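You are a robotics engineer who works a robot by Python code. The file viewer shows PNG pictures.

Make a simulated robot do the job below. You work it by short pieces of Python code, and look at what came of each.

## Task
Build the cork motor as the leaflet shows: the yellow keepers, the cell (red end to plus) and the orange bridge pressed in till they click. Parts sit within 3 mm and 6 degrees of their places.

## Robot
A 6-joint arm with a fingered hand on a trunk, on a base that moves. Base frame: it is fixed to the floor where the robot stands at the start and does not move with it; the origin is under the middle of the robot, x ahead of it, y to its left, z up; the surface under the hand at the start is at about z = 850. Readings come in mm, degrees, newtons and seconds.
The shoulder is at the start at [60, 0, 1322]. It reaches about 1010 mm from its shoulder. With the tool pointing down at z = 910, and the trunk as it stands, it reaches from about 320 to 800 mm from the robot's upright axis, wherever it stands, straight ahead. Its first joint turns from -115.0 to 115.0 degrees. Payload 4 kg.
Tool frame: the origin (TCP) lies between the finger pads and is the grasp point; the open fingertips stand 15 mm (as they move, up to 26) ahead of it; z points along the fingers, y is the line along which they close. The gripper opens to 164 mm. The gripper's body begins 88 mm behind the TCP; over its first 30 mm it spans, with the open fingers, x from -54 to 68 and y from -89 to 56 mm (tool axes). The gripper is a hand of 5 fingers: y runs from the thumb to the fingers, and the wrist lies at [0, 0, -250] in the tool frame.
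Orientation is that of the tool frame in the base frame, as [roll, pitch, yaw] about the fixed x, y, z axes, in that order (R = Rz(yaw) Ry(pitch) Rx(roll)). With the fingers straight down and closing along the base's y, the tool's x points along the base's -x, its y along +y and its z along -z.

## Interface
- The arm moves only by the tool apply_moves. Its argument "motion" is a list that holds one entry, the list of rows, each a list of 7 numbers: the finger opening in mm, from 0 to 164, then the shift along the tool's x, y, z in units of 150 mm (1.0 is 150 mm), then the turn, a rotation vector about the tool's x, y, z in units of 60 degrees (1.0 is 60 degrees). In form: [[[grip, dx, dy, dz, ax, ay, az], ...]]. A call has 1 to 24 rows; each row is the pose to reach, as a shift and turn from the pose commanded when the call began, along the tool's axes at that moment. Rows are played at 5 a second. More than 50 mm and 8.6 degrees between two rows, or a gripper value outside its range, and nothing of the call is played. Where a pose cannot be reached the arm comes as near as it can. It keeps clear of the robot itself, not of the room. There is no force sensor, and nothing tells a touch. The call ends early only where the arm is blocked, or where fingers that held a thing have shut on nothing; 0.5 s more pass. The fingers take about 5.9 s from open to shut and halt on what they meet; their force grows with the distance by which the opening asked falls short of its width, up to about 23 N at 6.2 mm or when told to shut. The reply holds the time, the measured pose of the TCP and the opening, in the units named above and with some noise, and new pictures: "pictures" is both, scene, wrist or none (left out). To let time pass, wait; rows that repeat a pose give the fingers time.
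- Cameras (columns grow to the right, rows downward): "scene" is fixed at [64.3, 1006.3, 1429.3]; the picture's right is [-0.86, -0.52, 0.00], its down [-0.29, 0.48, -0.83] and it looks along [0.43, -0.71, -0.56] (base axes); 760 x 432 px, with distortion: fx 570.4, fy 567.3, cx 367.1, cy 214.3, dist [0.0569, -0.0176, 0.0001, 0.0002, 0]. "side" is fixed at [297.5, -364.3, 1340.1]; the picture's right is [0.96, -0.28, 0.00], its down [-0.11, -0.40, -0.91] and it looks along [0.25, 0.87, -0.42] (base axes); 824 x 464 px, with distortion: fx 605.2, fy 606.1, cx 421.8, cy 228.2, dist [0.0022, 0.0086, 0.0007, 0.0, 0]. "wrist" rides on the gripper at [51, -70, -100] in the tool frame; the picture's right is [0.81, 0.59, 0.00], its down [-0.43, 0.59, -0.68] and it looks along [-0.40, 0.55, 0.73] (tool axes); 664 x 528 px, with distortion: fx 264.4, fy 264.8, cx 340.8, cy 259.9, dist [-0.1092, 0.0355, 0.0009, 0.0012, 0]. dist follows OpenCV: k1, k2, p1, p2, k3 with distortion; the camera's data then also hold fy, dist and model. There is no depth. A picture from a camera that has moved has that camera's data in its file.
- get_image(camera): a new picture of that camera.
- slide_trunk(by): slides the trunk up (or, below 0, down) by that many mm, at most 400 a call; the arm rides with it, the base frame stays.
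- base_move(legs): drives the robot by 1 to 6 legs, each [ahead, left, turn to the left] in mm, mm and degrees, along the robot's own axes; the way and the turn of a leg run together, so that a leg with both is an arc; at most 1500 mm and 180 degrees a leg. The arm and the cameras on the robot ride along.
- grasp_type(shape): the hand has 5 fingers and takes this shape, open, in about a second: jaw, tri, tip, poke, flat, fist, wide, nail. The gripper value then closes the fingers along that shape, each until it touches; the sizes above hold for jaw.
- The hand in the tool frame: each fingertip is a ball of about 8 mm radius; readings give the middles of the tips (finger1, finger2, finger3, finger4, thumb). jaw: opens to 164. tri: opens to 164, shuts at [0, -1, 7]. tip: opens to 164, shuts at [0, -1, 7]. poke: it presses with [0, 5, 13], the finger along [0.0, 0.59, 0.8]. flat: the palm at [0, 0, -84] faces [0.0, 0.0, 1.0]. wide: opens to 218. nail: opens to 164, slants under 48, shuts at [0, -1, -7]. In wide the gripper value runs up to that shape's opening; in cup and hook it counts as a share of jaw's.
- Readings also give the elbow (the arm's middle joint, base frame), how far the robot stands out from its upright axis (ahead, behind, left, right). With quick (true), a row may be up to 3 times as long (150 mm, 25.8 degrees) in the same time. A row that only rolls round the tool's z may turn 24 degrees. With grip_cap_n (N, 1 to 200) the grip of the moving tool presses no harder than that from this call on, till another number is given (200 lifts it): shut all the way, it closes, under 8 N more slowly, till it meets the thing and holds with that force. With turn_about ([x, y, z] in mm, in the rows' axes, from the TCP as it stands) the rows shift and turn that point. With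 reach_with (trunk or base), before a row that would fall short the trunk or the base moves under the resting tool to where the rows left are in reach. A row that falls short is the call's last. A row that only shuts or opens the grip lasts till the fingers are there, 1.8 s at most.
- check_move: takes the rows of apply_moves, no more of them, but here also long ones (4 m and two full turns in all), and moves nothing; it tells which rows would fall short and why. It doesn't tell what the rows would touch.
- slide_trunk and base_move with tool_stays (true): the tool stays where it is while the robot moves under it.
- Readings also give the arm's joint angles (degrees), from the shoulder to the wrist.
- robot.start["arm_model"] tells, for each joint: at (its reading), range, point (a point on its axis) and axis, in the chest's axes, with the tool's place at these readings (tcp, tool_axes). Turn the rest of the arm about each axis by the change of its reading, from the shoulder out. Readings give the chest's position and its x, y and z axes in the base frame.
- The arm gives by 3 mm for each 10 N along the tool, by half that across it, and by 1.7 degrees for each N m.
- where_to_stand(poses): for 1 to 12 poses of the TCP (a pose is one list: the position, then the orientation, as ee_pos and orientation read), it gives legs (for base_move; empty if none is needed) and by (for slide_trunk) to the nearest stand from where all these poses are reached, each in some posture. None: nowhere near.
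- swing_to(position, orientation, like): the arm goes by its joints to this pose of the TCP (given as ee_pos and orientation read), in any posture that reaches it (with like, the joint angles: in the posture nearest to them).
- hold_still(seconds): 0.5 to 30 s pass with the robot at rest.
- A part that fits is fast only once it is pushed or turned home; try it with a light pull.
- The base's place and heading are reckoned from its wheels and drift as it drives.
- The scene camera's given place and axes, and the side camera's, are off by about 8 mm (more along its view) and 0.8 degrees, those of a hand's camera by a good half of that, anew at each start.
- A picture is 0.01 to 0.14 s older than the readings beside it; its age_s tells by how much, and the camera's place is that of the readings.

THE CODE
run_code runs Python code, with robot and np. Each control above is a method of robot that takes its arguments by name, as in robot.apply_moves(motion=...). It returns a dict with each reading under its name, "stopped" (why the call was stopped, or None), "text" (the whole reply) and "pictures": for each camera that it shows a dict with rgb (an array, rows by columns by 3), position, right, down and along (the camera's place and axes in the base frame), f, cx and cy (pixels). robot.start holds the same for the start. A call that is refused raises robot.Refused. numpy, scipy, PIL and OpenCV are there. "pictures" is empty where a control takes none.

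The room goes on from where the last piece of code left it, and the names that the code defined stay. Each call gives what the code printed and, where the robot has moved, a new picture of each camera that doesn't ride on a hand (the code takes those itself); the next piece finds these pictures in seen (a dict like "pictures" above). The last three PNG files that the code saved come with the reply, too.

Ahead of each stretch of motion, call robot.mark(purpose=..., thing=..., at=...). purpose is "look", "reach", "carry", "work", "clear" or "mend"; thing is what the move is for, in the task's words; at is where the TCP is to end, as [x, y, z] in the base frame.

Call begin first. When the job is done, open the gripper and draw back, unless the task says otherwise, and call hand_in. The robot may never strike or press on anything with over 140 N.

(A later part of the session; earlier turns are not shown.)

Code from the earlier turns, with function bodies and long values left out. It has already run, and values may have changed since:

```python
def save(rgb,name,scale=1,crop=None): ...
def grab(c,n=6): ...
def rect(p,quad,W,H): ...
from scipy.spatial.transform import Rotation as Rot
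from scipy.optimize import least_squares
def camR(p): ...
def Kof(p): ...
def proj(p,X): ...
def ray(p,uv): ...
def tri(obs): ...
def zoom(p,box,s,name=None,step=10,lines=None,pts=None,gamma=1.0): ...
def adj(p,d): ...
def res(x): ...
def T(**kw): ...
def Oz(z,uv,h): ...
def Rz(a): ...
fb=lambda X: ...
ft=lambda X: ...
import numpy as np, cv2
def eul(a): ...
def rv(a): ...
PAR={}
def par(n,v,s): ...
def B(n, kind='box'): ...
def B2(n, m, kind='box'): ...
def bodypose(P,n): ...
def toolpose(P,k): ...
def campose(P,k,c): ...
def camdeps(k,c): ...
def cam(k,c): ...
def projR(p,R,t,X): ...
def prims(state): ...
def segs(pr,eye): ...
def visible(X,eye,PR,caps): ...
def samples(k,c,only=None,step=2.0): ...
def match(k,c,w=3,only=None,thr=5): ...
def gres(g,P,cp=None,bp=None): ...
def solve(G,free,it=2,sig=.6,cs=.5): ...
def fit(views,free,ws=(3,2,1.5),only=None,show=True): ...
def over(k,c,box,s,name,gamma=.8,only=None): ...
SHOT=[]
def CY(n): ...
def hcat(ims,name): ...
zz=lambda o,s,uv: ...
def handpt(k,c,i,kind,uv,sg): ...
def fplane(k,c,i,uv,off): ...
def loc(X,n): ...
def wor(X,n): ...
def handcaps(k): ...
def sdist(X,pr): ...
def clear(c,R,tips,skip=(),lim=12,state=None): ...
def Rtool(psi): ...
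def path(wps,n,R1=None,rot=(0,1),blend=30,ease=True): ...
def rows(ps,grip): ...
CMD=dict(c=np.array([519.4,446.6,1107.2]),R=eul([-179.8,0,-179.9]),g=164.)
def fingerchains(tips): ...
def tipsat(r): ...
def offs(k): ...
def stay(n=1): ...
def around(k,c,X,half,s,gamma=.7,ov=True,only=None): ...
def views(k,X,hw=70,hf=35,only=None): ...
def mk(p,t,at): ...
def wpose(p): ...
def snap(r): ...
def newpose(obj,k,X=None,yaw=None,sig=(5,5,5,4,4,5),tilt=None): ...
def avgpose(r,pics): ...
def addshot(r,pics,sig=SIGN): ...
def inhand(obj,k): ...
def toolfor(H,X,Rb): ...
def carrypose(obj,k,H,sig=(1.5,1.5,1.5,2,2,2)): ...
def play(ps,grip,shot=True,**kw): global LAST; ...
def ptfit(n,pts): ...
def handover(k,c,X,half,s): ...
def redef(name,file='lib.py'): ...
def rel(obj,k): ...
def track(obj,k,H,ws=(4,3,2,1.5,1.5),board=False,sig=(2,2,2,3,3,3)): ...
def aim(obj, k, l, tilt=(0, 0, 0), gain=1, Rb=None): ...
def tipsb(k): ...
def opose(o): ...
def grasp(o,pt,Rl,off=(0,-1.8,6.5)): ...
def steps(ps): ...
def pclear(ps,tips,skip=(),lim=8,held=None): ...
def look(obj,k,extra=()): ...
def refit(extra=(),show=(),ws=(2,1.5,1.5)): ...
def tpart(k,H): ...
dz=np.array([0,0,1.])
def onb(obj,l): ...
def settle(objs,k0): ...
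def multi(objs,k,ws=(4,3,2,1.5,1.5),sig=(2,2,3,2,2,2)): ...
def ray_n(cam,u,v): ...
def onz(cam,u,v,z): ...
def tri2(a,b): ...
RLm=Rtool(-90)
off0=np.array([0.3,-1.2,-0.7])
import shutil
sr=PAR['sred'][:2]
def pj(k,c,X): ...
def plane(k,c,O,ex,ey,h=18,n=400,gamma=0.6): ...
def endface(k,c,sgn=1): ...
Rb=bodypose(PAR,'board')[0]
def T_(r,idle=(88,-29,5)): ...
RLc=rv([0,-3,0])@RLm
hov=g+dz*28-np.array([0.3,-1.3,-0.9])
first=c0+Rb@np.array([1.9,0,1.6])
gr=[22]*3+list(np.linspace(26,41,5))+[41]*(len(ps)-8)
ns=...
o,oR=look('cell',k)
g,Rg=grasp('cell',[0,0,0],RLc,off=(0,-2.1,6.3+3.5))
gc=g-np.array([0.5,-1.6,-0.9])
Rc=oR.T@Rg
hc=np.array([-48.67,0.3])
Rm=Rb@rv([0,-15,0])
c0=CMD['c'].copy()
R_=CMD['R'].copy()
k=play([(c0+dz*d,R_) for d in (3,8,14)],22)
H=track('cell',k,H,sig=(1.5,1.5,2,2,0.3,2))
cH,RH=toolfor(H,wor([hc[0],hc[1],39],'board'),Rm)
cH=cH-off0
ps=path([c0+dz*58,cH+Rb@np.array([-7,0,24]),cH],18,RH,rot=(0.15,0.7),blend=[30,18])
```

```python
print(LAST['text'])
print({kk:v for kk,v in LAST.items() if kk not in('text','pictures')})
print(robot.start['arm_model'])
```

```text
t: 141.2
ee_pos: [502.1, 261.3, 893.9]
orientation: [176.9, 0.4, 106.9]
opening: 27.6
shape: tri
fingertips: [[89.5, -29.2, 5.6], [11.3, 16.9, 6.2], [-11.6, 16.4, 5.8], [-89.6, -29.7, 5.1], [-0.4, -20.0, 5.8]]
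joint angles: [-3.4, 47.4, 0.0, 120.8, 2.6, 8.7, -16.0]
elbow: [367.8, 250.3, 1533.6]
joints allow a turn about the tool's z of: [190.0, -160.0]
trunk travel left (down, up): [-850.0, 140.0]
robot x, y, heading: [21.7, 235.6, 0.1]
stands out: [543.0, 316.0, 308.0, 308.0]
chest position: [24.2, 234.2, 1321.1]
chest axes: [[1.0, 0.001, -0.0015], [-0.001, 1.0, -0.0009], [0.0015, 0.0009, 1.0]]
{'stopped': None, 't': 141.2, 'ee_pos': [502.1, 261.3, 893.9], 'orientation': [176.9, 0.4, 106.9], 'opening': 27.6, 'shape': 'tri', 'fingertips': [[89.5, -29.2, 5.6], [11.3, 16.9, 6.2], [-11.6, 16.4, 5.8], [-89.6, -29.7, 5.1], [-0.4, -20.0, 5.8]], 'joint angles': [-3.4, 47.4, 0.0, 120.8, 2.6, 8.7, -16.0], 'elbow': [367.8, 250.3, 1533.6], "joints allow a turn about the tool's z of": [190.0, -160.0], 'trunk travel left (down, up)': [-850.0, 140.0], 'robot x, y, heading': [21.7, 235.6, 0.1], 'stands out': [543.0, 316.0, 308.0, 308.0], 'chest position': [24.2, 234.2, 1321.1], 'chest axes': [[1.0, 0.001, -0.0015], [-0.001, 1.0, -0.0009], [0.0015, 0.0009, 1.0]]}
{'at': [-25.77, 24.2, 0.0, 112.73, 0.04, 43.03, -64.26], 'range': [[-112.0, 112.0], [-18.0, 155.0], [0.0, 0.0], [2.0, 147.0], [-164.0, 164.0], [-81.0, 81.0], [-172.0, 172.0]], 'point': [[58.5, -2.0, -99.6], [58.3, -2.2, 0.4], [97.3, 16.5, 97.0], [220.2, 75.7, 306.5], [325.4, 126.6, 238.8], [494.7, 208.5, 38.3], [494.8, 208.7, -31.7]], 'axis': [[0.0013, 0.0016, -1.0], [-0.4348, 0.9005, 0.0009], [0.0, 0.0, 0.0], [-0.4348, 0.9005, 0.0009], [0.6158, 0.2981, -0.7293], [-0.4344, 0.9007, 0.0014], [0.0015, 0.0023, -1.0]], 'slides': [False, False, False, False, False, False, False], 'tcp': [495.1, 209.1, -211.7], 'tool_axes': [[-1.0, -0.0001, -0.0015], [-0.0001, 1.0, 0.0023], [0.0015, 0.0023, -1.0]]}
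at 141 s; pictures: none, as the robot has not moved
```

```python
AM=robot.start['arm_model']
def fk(q,chest=None,axes=None):
    ch=np.array(LAST['chest position']) if chest is None else chest; A=np.array(LAST['chest axes']).T
    R=np.eye(3); t=np.zeros(3)
    for i in range(7):
        a=np.array(AM['axis'][i]); 
        if not a.any(): continue
        Ri=rv(a*(q[i]-AM['at'][i])); p=np.array(AM['point'][i])
        t=R@(p-Ri@p)+t; R=R@Ri
    return ch+A@(R@np.array(AM['tcp'])+t),A@R@np.array(AM['tool_axes']).T
def ik(c,R,q0,chest=None):
    idx=[0,1,3,4,5,6]
    def f_(x):
        q=np.zeros(7); q[idx]=x; c_,R_=fk(q,chest)
        return np.r_[c_-c,3*Rot.from_matrix(R_@R.T).as_rotvec(degrees=True),1e-4*(x-np.array(q0)[idx])]
    s=least_squares(f_,np.array(q0,float)[idx]); q=np.zeros(7); q[idx]=s.x; return q
q0=np.array(LAST['joint angles']); print(fk(q0)[0],LAST['ee_pos'])
def jpath(ps,chest=None):
    q=q0.copy(); out=[]; full=[(CMD['c'],CMD['R'])]+list(ps)
    for i in range(len(ps)):
        for s in (.25,.5,.75,1):
            x=full[i][0]*(1-s)+full[i+1][0]*s; R=full[i][1]@Rot.from_rotvec(Rot.from_matrix(full[i][1].T@full[i+1][1]).as_rotvec()*s).as_matrix()
            q=ik(x,R,q,chest)
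        out.append(q)
    return np.array(out)
print(jpath(ps+[(cH-dz*28,RH)]).round(0))
ps2=path([c0+dz*58,cH+Rb@np.array([-7,0,24]),cH],22,RH,rot=(0.45,1.0),blend=[30,18])
print(jpath(ps2+[(cH-dz*28,RH)]).round(0))
print(robot.check_move(motion=[rows(ps2+[(cH-dz*28,RH)],22)])['text'])
for d in (-100,-200):
    print(d,ik(cH-dz*22,RH,q0+[-45,0,0,0,30,0,0],np.array(LAST['chest position'])+dz*d).round(0))
```

```text
[501.86 259.53 894.01] [502.1, 261.3, 893.9]
[[  -4.   47.    0.  121.    2.    9.  -15.]
 [  -4.   45.    0.  122.    2.   10.  -15.]
 [  -4.   43.    0.  123.    2.   11.  -14.]
 [  -6.   40.    0.  125.    2.   11.  -13.]
 [  -9.   39.    0.  127.    3.    8.  -10.]
 [ -13.   39.    0.  128.    1.    5.   -5.]
 [ -18.   39.    0.  129.  -11.    3.   12.]
 [ -22.   39.    0.  130.  -88.    1.   94.]
 [ -27.   39.    0.  131. -126.    3.  136.]
 [ -33.   39.    0.  130. -129.    6.  145.]
 [ -37.   39.    0.  130. -127.    8.  147.]
 [ -42.   40.    0.  129. -121.    9.  146.]
 [ -46.   41.    0.  127. -109.   10.  137.]
 [ -49.   41.    0.  125.  -97.   10.  128.]
 [ -51.   42.    0.  123.  -89.   10.  121.]
 [ -52.   44.    0.  121.  -88.   11.  122.]
 [ -52.   46.    0.  119.  -91.   11.  125.]
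 [ -51.   47.    0.  119.  -93.   11.  126.]
 [ -51.   51.    0.  117. -105.   11.  139.]]
[[  -4.   47.    0.  121.    3.    9.  -15.]
 [  -4.   46.    0.  121.    2.   10.  -15.]
 [  -4.   44.    0.  122.    2.   11.  -15.]
 [  -5.   42.    0.  123.    2.   12.  -14.]
 [  -6.   40.    0.  124.    1.   13.  -12.]
 [  -9.   40.    0.  125.    1.   12.   -8.]
 [ -12.   40.    0.  125.   -0.   12.   -4.]
 [ -16.   40.    0.  125.   -1.   12.   -0.]
 [ -19.   40.    0.  125.   -2.   12.    4.]
 [ -23.   40.    0.  125.   -3.   13.    9.]
 [ -26.   40.    0.  124.   -4.   12.   14.]
 [ -30.   40.    0.  124.   -7.   11.   20.]
 [ -34.   40.    0.  124.  -12.   10.   29.]
 [ -37.   40.    0.  124.  -19.    9.   39.]
 [ -41.   41.    0.  123.  -27.    9.   50.]
 [ -44.   41.    0.  122.  -35.    9.   62.]
 [ -46.   42.    0.  121.  -44.    9.   73.]
 [ -49.   42.    0.  121.  -52.   10.   83.]
 [ -51.   43.    0.  120.  -63.   10.   96.]
 [ -51.   45.    0.  119.  -77.   10.  111.]
 [ -51.   46.    0.  119.  -89.   10.  122.]
 [ -51.   47.    0.  119.  -93.   11.  126.]
 [ -51.   51.    0.  117. -105.   11.  139.]]
every row is in reach
fingertips at the last pose, as now bent (base frame): [[368.0, 658.0, 873.0], [432.0, 597.0, 887.0], [439.0, 574.0, 887.0], [419.0, 486.0, 874.0], [402.0, 575.0, 875.0]]
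-100 [-51.  34.   0. 123. -55.  13.  88.]
-200 [-51.  20.   0. 125. -28.  23.  60.]
at 141 s; pictures: scene, side
```

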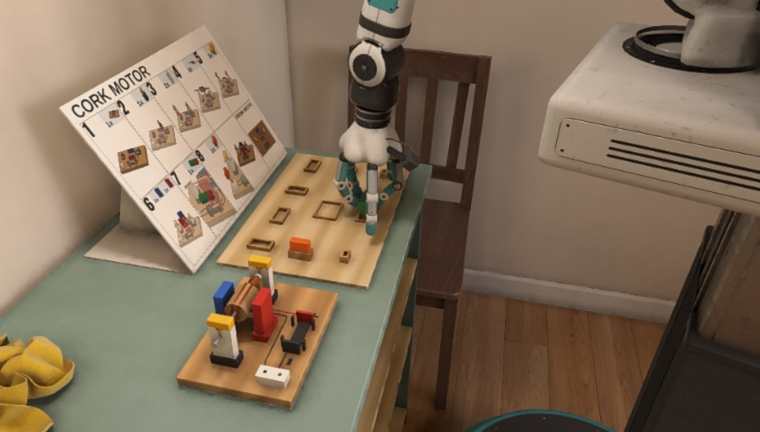

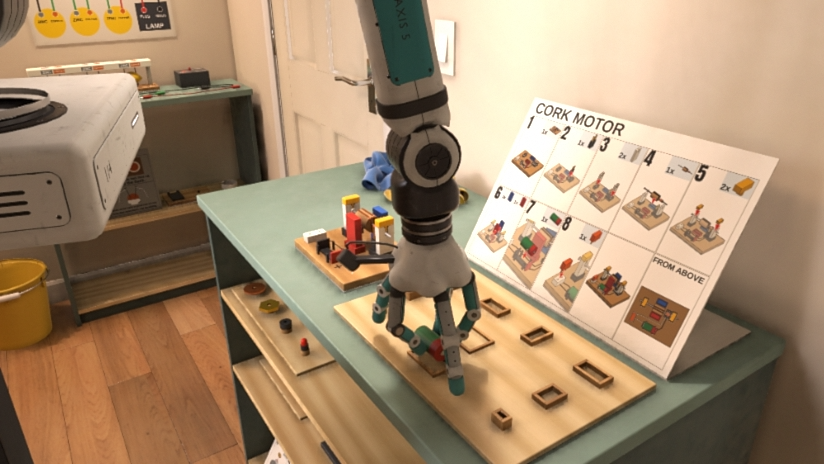

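```python
ps=path([c0+dz*58,cH+Rb@np.array([-9,0,28]),cH],22,RH,rot=(0.42,0.95),blend=[30,18])
pc=pclear(ps,T_(21),skip=('cell',),lim=16,held=('cell',H))
print(steps(ps),pc)
J=jpath(ps); print(np.abs(np.diff(J,axis=0)).max(0).round(0),J[:,5].min())
t_=robot.check_move(motion=[rows(ps,22)])['text']; print(t_)
assert t_.startswith('every') and pc[0][1][0]>6
mk('carry','cell',cH-dz*22)
k=play(ps,22)
H=track('cell',k,H,sig=(1.5,1.5,2,2,0.3,2))
print(tpart(k,H)); print(tipsb(k))
views(k,wor([hc[0],0,28],'board'),80,40)
```

```text
(np.float64(26.1), np.float64(1.5)) [(('cell', 'board', 12), (6.2, 21)), (('cell', 'board', 8), (7.0, 21)), ((2, 'red', 0), (7.2, 21)), ((1, 'red', 0), (7.8, 21)), (('cell', 'board', 9), (11.7, 21)), (('cell', 'board', 10), (11.7, 21)), (('cell', 'board', 13), (14.9, 21)), (('cell', 'board', 14), (14.9, 21))]
[ 4.  2.  0.  1. 12.  1. 13.] 8.072294039053022
every row is in reach
fingertips at the last pose, as now bent (base frame): [[368.0, 658.0, 901.0], [432.0, 597.0, 915.0], [439.0, 574.0, 915.0], [419.0, 486.0, 902.0], [402.0, 575.0, 903.0]]
t 145.8 stopped None pos [419.8, 581.4, 916.5] meas-cmd [ 1.01 -0.62  0.87] [0.05 0.17 0.35] open 27.2 tips [[11.3, 16.9, 6.2], [-11.6, 16.4, 5.8], [-0.4, -20.0, 5.8]]
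shot 63 rest [419.4  581.82 916.85] off [ 0.61 -0.2   1.22] [-0.08  0.24  0.38]
(63, 'scene', 706, 0.2) (63, 'side', 1172, 0.15) (63, 'wrist', 939, 0.27) 
cell on board [-49.05   1.44  39.62  -0.78 -14.54  -0.14] sd [0.18 0.07 0.14 0.27 0.3  0.22] | tool off [-0.31 -0.14  0.05] [-0.1   0.2   0.42] | in hand [ 0.85 -1.68  9.31] [ 0.25 -0.88  0.4 ]
[[ 18.28  10.58   4.24]
 [ 17.96 -12.33   4.43]
 [-18.48  -1.43   2.46]]
[[-76.96  89.87  34.07]
 [-32.38  12.06  48.17]
 [-32.83 -10.84  48.57]
 [-75.14 -88.51  35.97]
 [-67.56   0.05  37.38]]
at 146 s; pictures: scene, side, a.png, b.png
```

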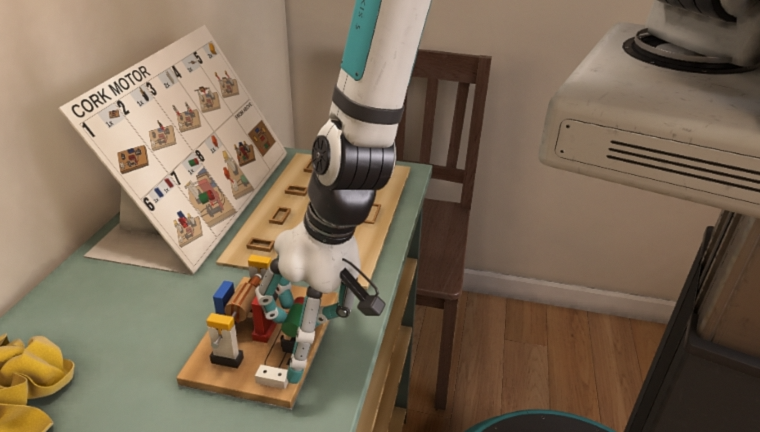

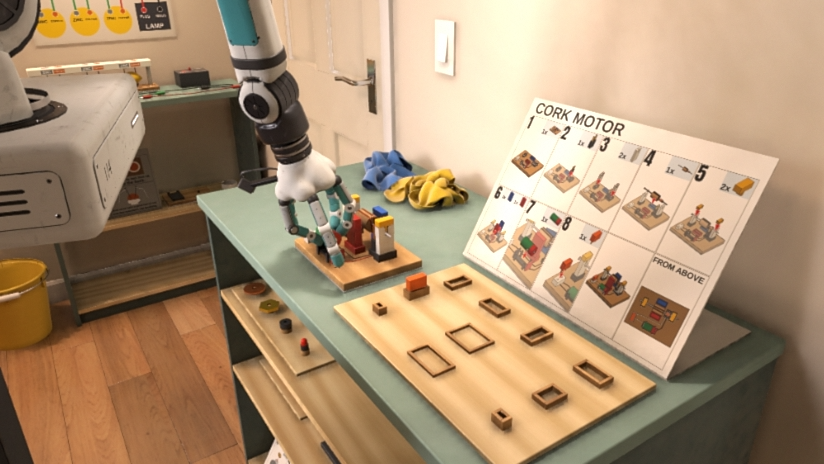

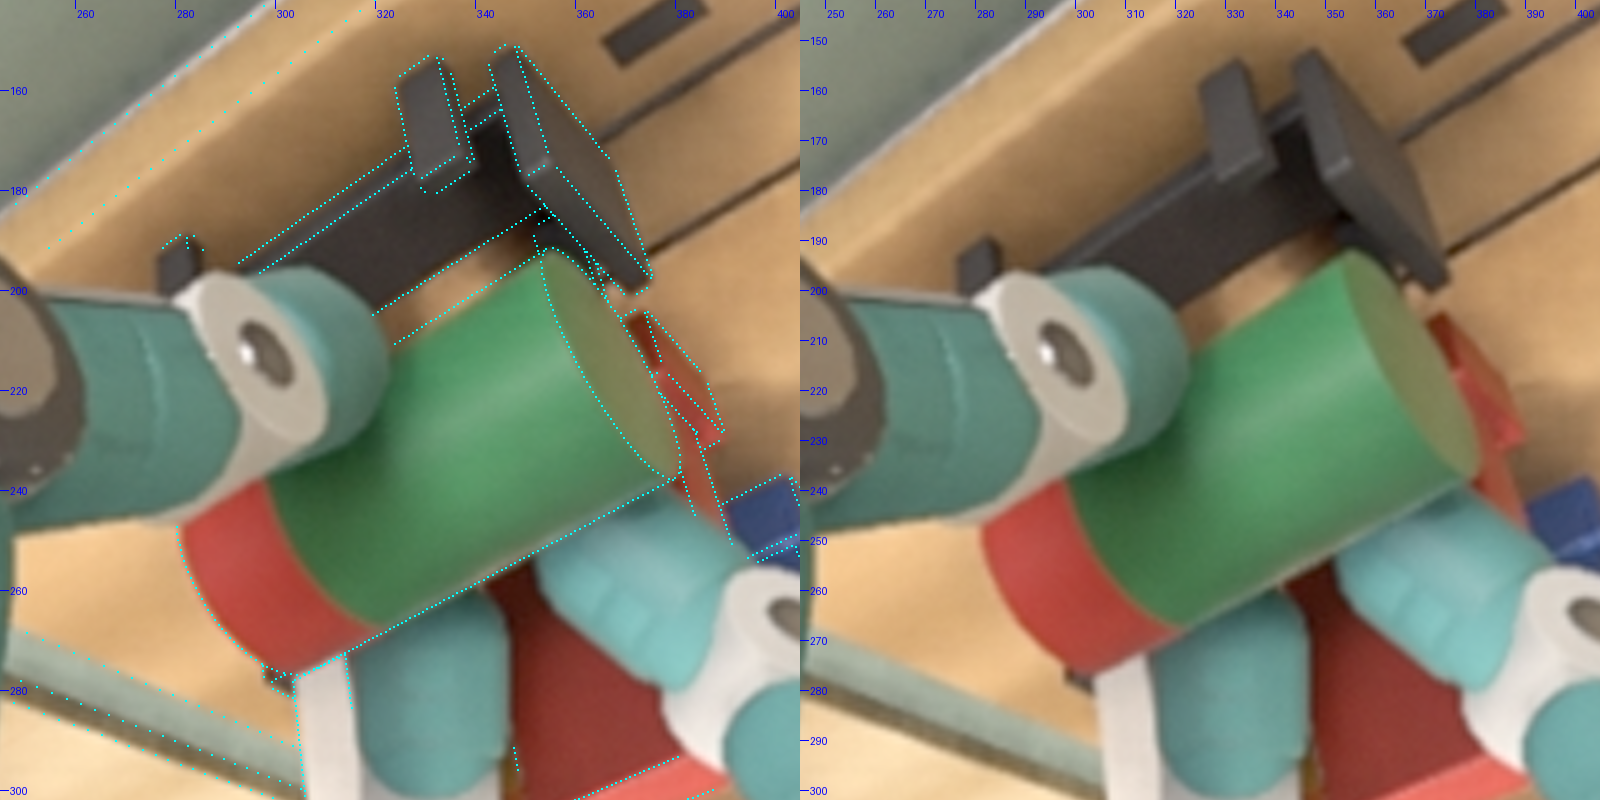

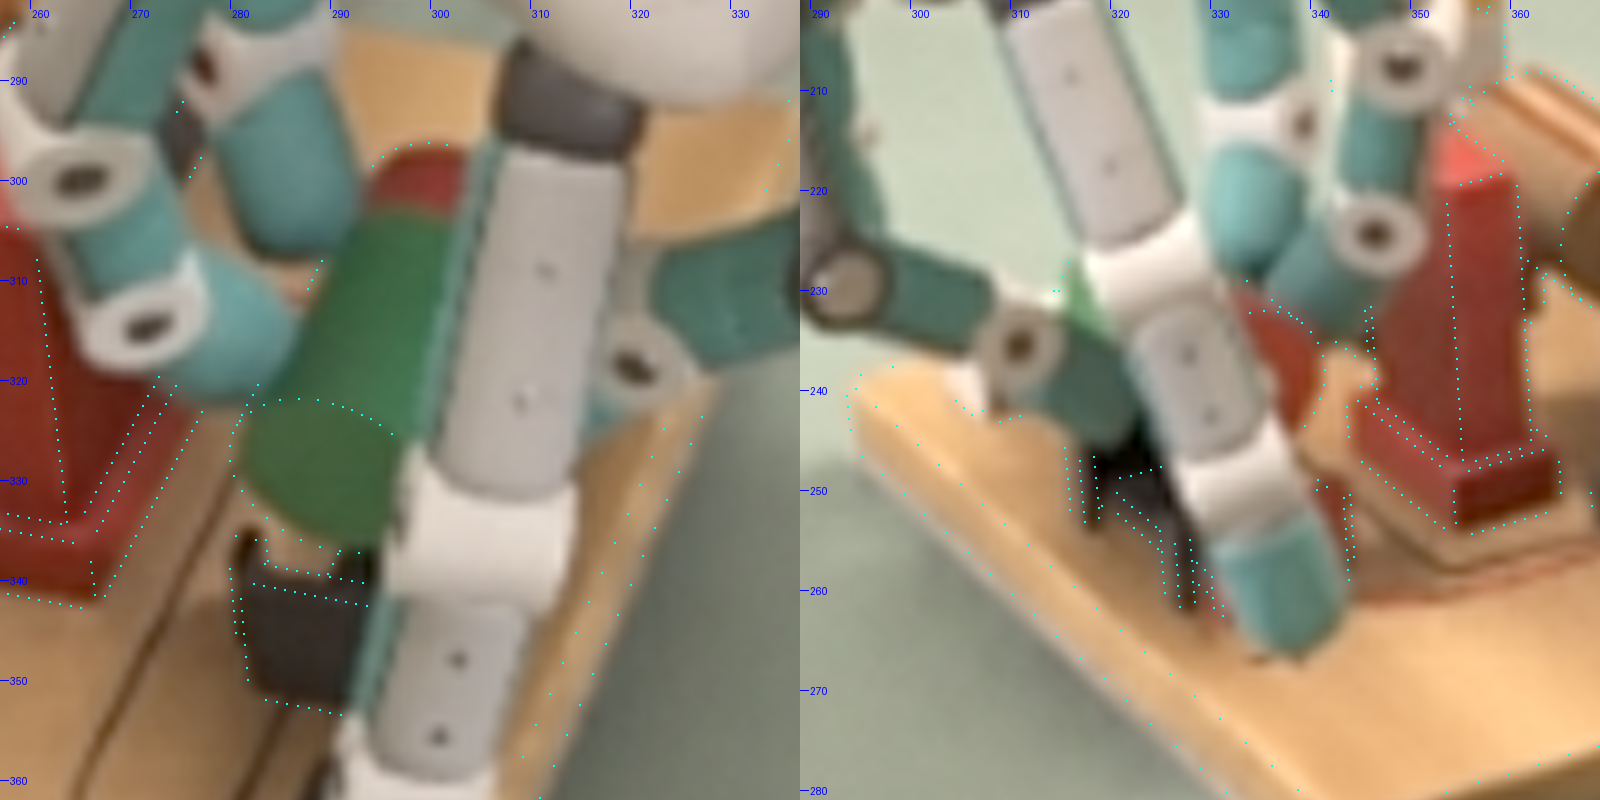

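```python
tl=(0,-14.6,0)
ps=[aim('cell',k,[hc[0],0.45,z],tilt=tl) for z in (38,36,34,31.5,29)]
print(steps(ps),pclear(ps,np.array(SHOT[k]['tips']),skip=('cell',),lim=8))
mk('carry','cell',ps[-1][0]-dz*12)
k=play(ps,22)
H=track('cell',k,H,sig=(1.5,1.5,2,2,0.3,2))
print(tpart(k,H)); print(tipsb(k))
views(k,wor([hc[0],0,24],'board'),70,40)
```

```text
(np.float64(2.5), np.float64(0.8)) [((1, 'red', 0), (6.9, 0)), ((2, 'red', 0), (7.3, 0))]
t 147.3 stopped None pos [419.1, 580.2, 905.0] meas-cmd [-0.38 -0.86 -0.  ] [-0.22 -0.16  0.12] open 27.2 tips [[11.3, 16.9, 6.2], [-11.6, 16.4, 5.8], [-0.4, -20.0, 5.8]]
shot 64 rest [419.3  580.89 904.84] off [-0.18 -0.17 -0.16] [-0.25 -0.09  0.12]
(64, 'scene', 749, 0.18) (64, 'side', 1170, 0.16) (64, 'wrist', 841, 0.26) 
cell on board [-49.18   0.36  27.77  -0.23 -14.83   0.12] sd [0.22 0.08 0.17 0.29 0.3  0.22] | tool off [-0.72 -0.4  -1.22] [-0.26 -0.07  0.13] | in hand [ 0.94 -1.73  9.25] [-0.03  0.11 -0.36]
[[ 18.41  10.38   4.16]
 [ 17.94 -12.53   4.38]
 [-18.43  -1.4    2.42]]
[[-76.9   88.78  22.86]
 [-32.46  10.8   36.46]
 [-32.93 -12.1   36.65]
 [-75.26 -89.62  23.15]
 [-67.6   -1.08  25.4 ]]
at 147 s; pictures: scene, side, a.png, b.png
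```

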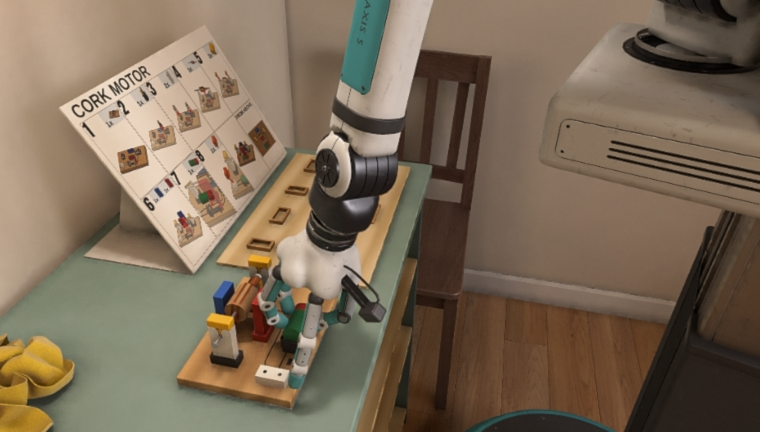

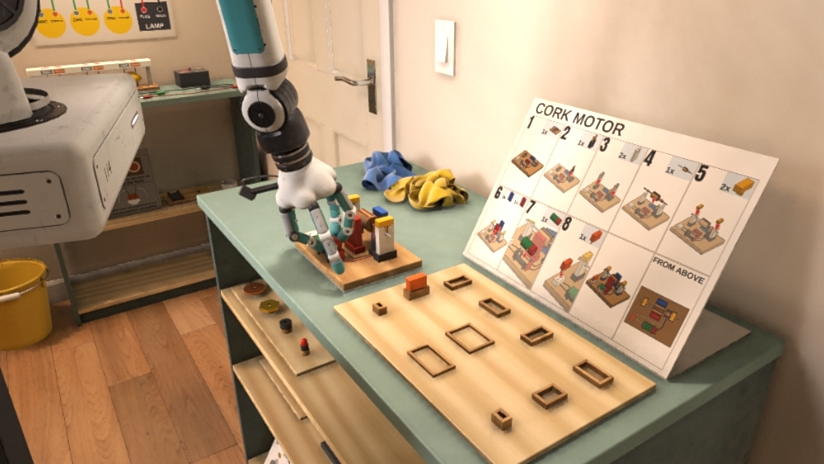

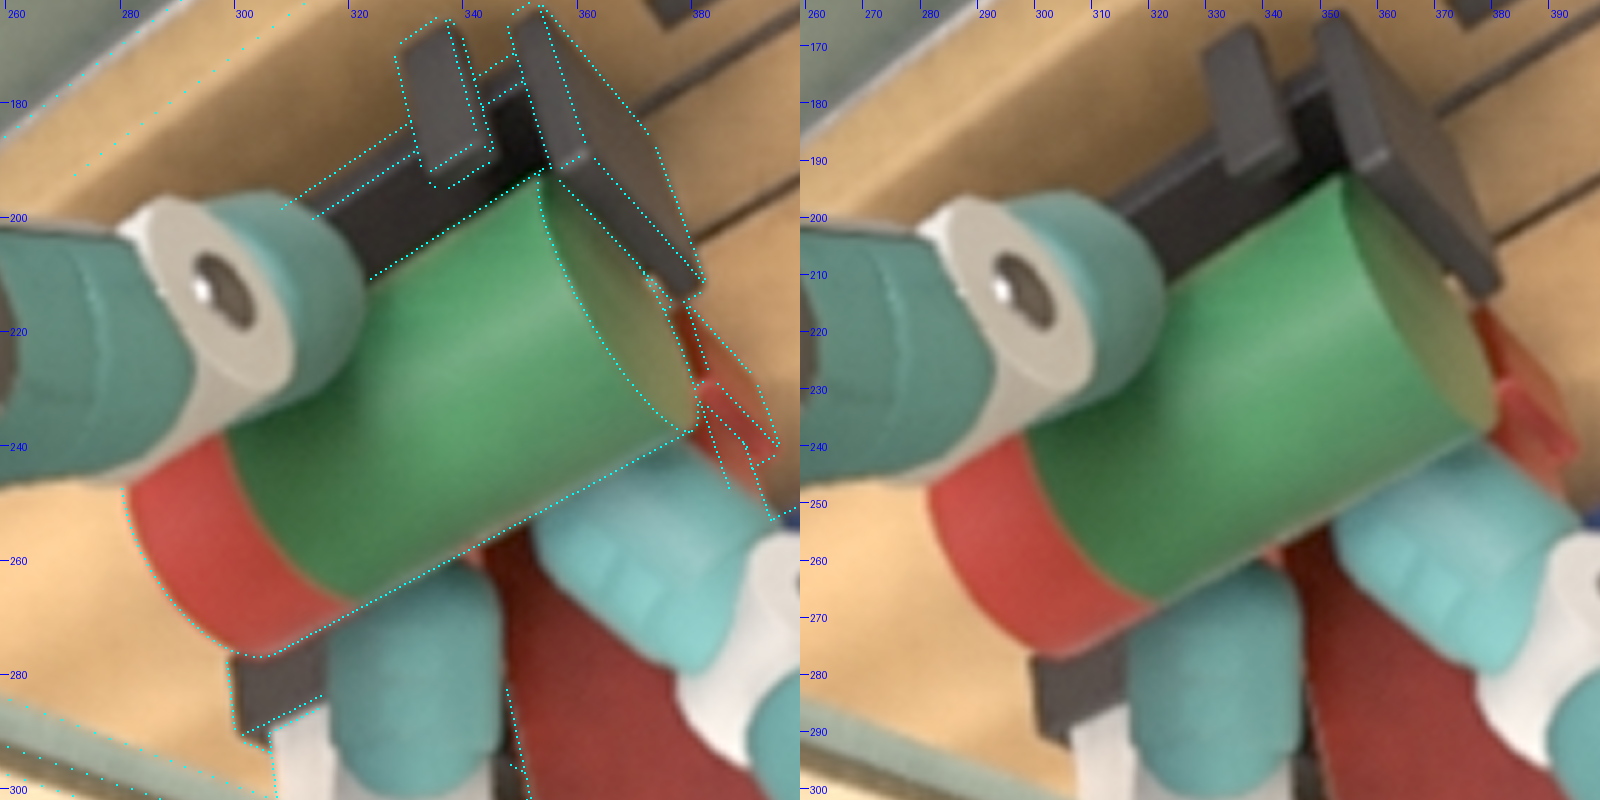

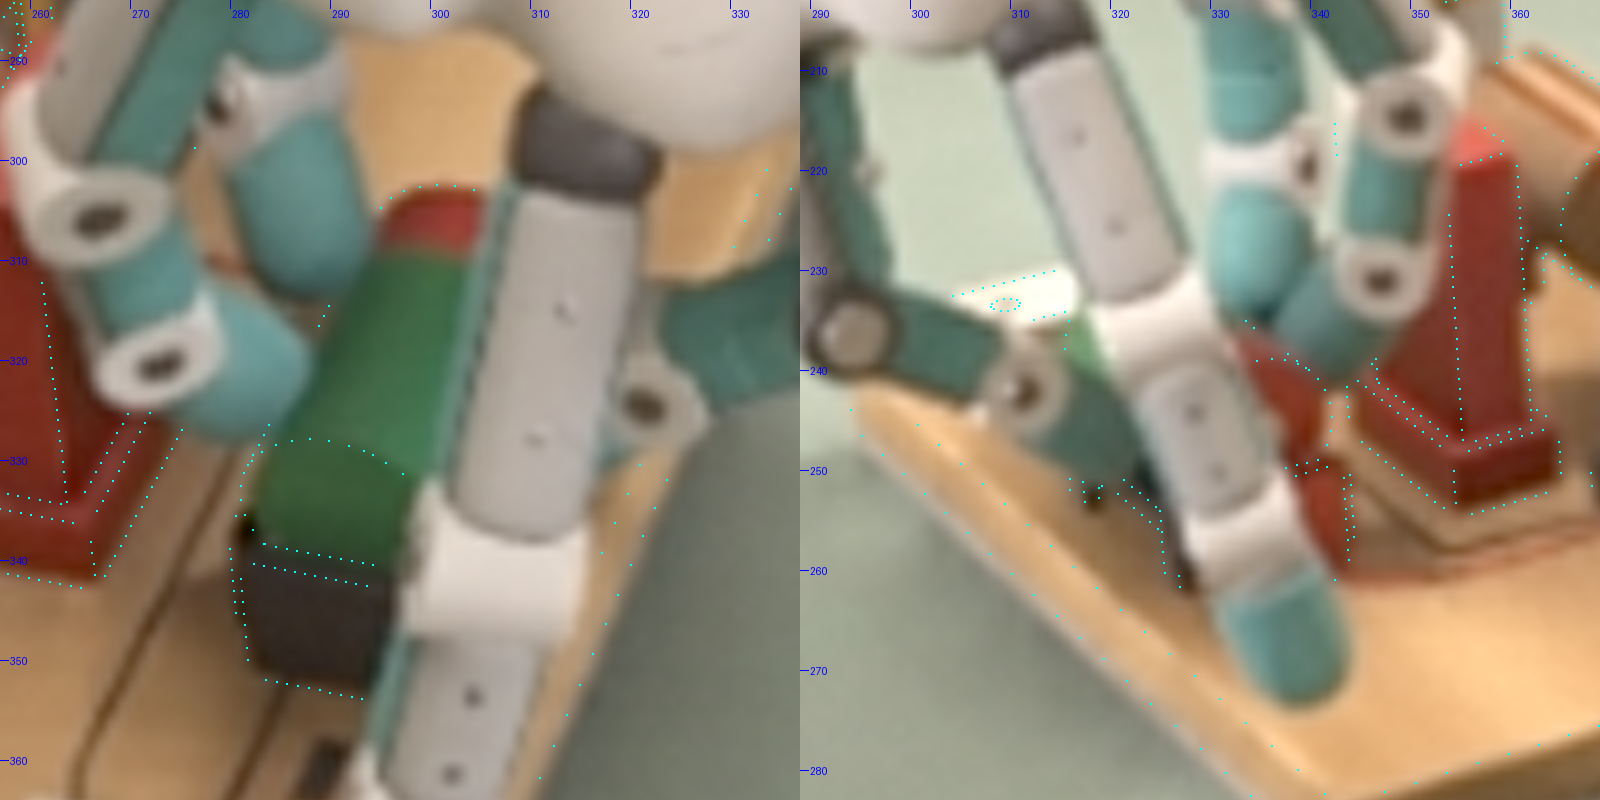

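```python
tl=(0,-14.3,0)
ps=[aim('cell',k,[hc[0]+0.1,0.55,z],tilt=tl) for z in (26,24,22,20.3,18.8)]
print(steps(ps),pclear(ps,np.array(SHOT[k]['tips']),skip=('cell',),lim=8))
k=play(ps,22)
H=track('cell',k,H,sig=(1.5,1.5,2,2,0.3,2))
print(tpart(k,H)); print(tipsb(k))
views(k,wor([hc[0],0,20],'board'),70,40)
```

```text
(np.float64(2.0), np.float64(0.6)) [((2, 'board', 13), (3.6, 4)), ((1, 'board', 14), (3.8, 4)), ((1, 'red', 0), (6.1, 0)), ((0, 'board', 6), (6.4, 4)), ((2, 'red', 0), (6.6, 0)), ((3, 'board', 0), (6.6, 4)), ((4, 'board', 9), (7.5, 4)), ((0, 'board', 0), (8.0, 4))]
t 148.7 stopped None pos [418.7, 580.1, 898.8] meas-cmd [-1.41 -1.31  2.76] [-0.06 -0.14  0.21] open 28.5 tips [[12.7, 16.8, 5.9], [-11.7, 18.1, 6.3], [0.2, -18.8, 6.8]]
shot 65 rest [419.3  580.77 898.37] off [-0.81 -0.64  2.33] [-0.06 -0.07  0.21]
(65, 'scene', 744, 0.18) (65, 'side', 1161, 0.16) (65, 'wrist', 804, 0.27) 
cell on board [-48.12   0.5   23.46  -0.98 -14.09   1.03] sd [0.23 0.09 0.17 0.31 0.3  0.23] | tool off [-0.57 -0.83  1.76] [-0.11 -0.12  0.19] | in hand [ 1.34 -0.83  7.79] [ 0.31 -0.92 -1.17]
[[ 17.67  10.99   3.23]
 [ 18.58 -13.42   2.33]
 [-18.01  -0.83  -0.14]]
[[-76.25  88.58  17.67]
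 [-31.94  11.89  30.68]
 [-30.46 -12.51  30.5 ]
 [-74.71 -89.82  16.78]
 [-65.54  -0.68  18.96]]
at 149 s; pictures: scene, side, a.png, b.png
```

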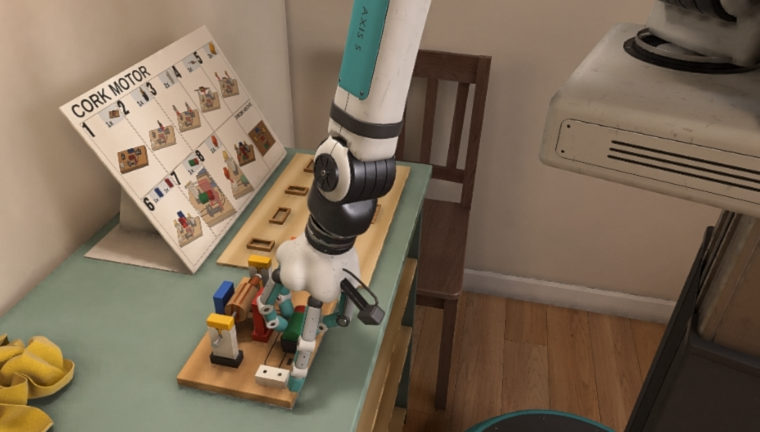

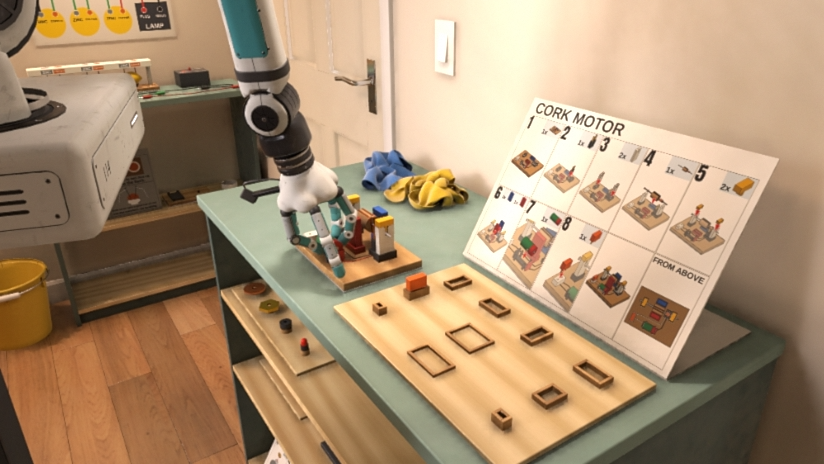

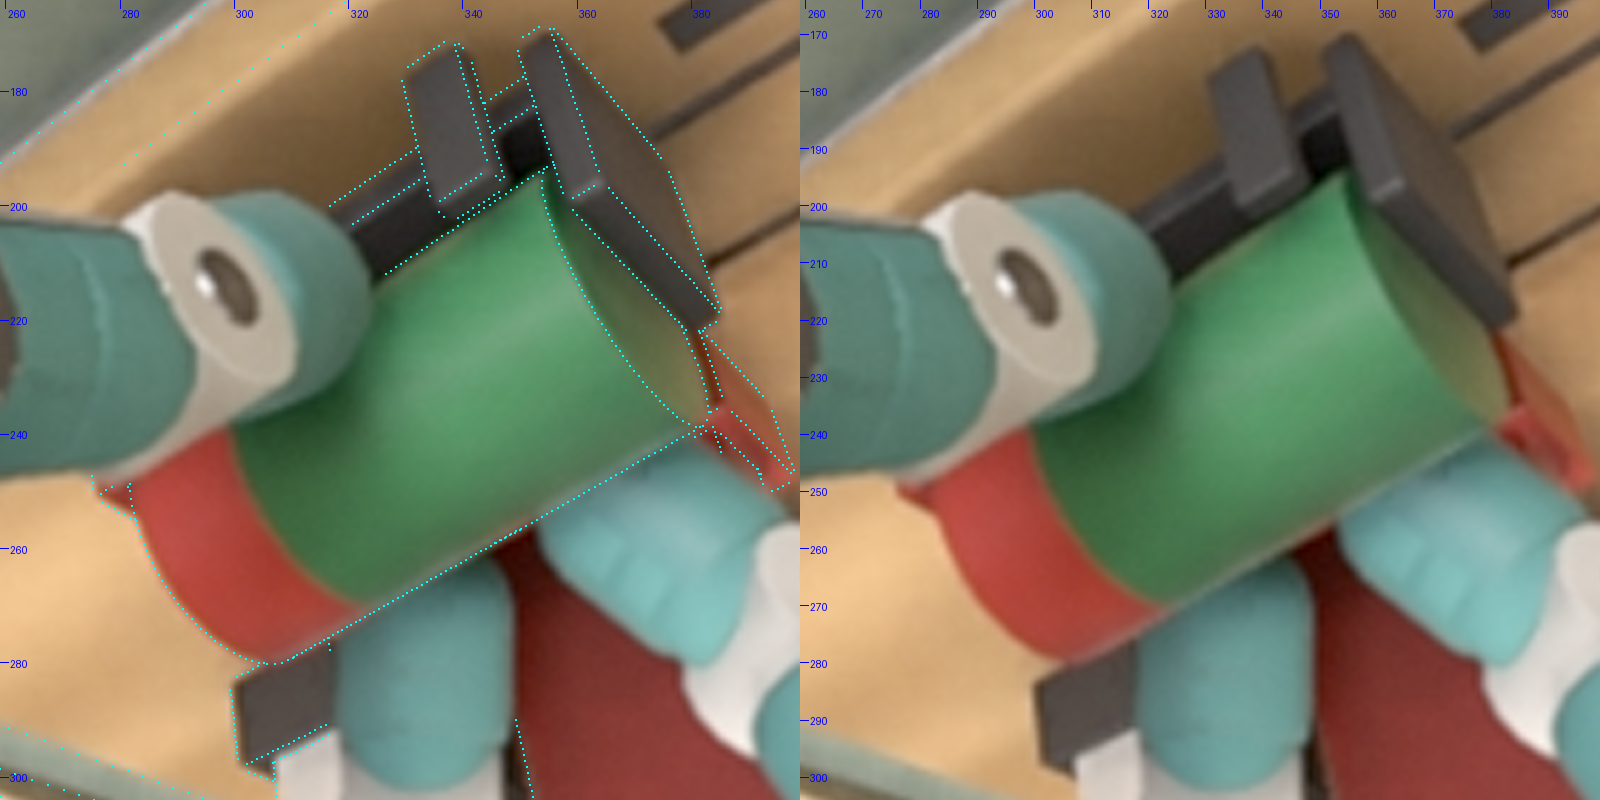

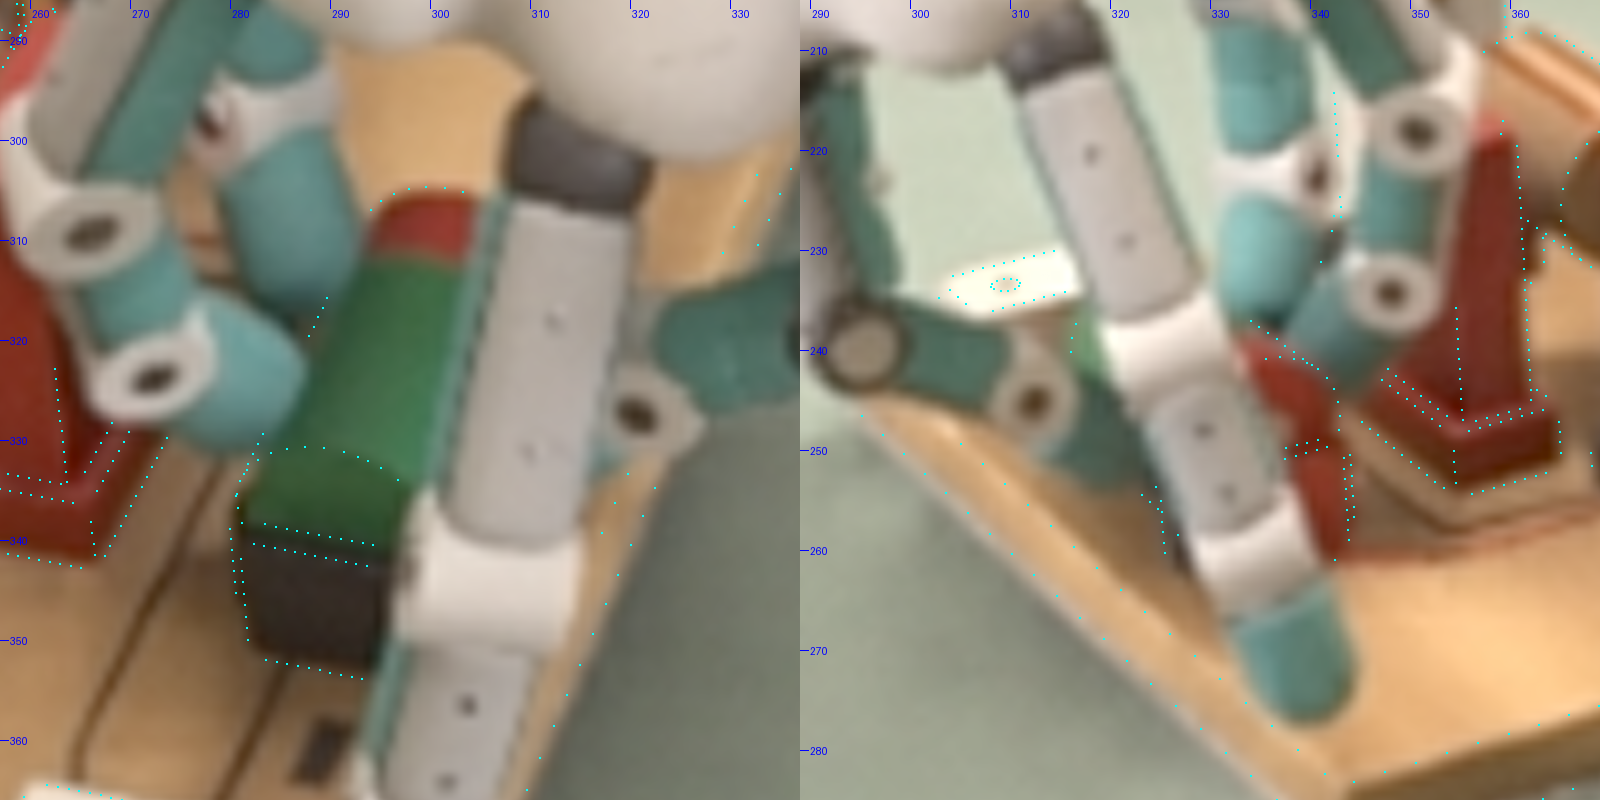

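```python
c0=CMD['c'].copy(); R_=CMD['R'].copy()
sh=Rb@np.array([-0.5,0.2,0])
ps=[(c0-dz*d+sh*min(1,d/3),R_) for d in (0.6,1.6,2.8,4.0,4.8)]
mk('work','cell',ps[-1][0])
k=play(ps,19,grip_cap_n=16)
H=track('cell',k,H,sig=(1.5,1.5,3,2,0.3,2))
print(tpart(k,H)); print(tipsb(k))
views(k,wor([hc[0],0,20],'board'),70,40)
```

```text
t 150.0 stopped None pos [418.7, 580.0, 894.6] meas-cmd [-0.87 -1.46  3.36] [-0.09 -0.05  0.21] open 28.0 tips [[11.1, 17.2, 4.9], [-11.6, 17.0, 7.0], [0.2, -18.8, 6.8]]
shot 66 rest [419.1  580.76 894.61] off [-0.48 -0.7   3.37] [-0.11  0.02  0.19]
(66, 'scene', 747, 0.18) (66, 'side', 1157, 0.16) (66, 'wrist', 807, 0.3) 
cell on board [-47.79   0.3   19.02  -0.73 -14.05  -0.31] sd [0.26 0.1  0.19 0.33 0.3  0.27] | tool off [ 0.07 -0.44  2.44] [-0.13 -0.04  0.19] | in hand [ 0.73 -0.82  8.12] [-0.06  0.    1.37]
[[ 17.72  10.39   4.53]
 [ 17.8  -12.26   1.92]
 [-18.03  -0.66   0.21]]
[[-76.01  89.56  14.44]
 [-31.63  10.67  27.6 ]
 [-31.08 -12.01  25.36]
 [-75.37 -91.03  13.46]
 [-65.34  -0.29  14.86]]
at 150 s; pictures: scene, side, a.png, b.png
```

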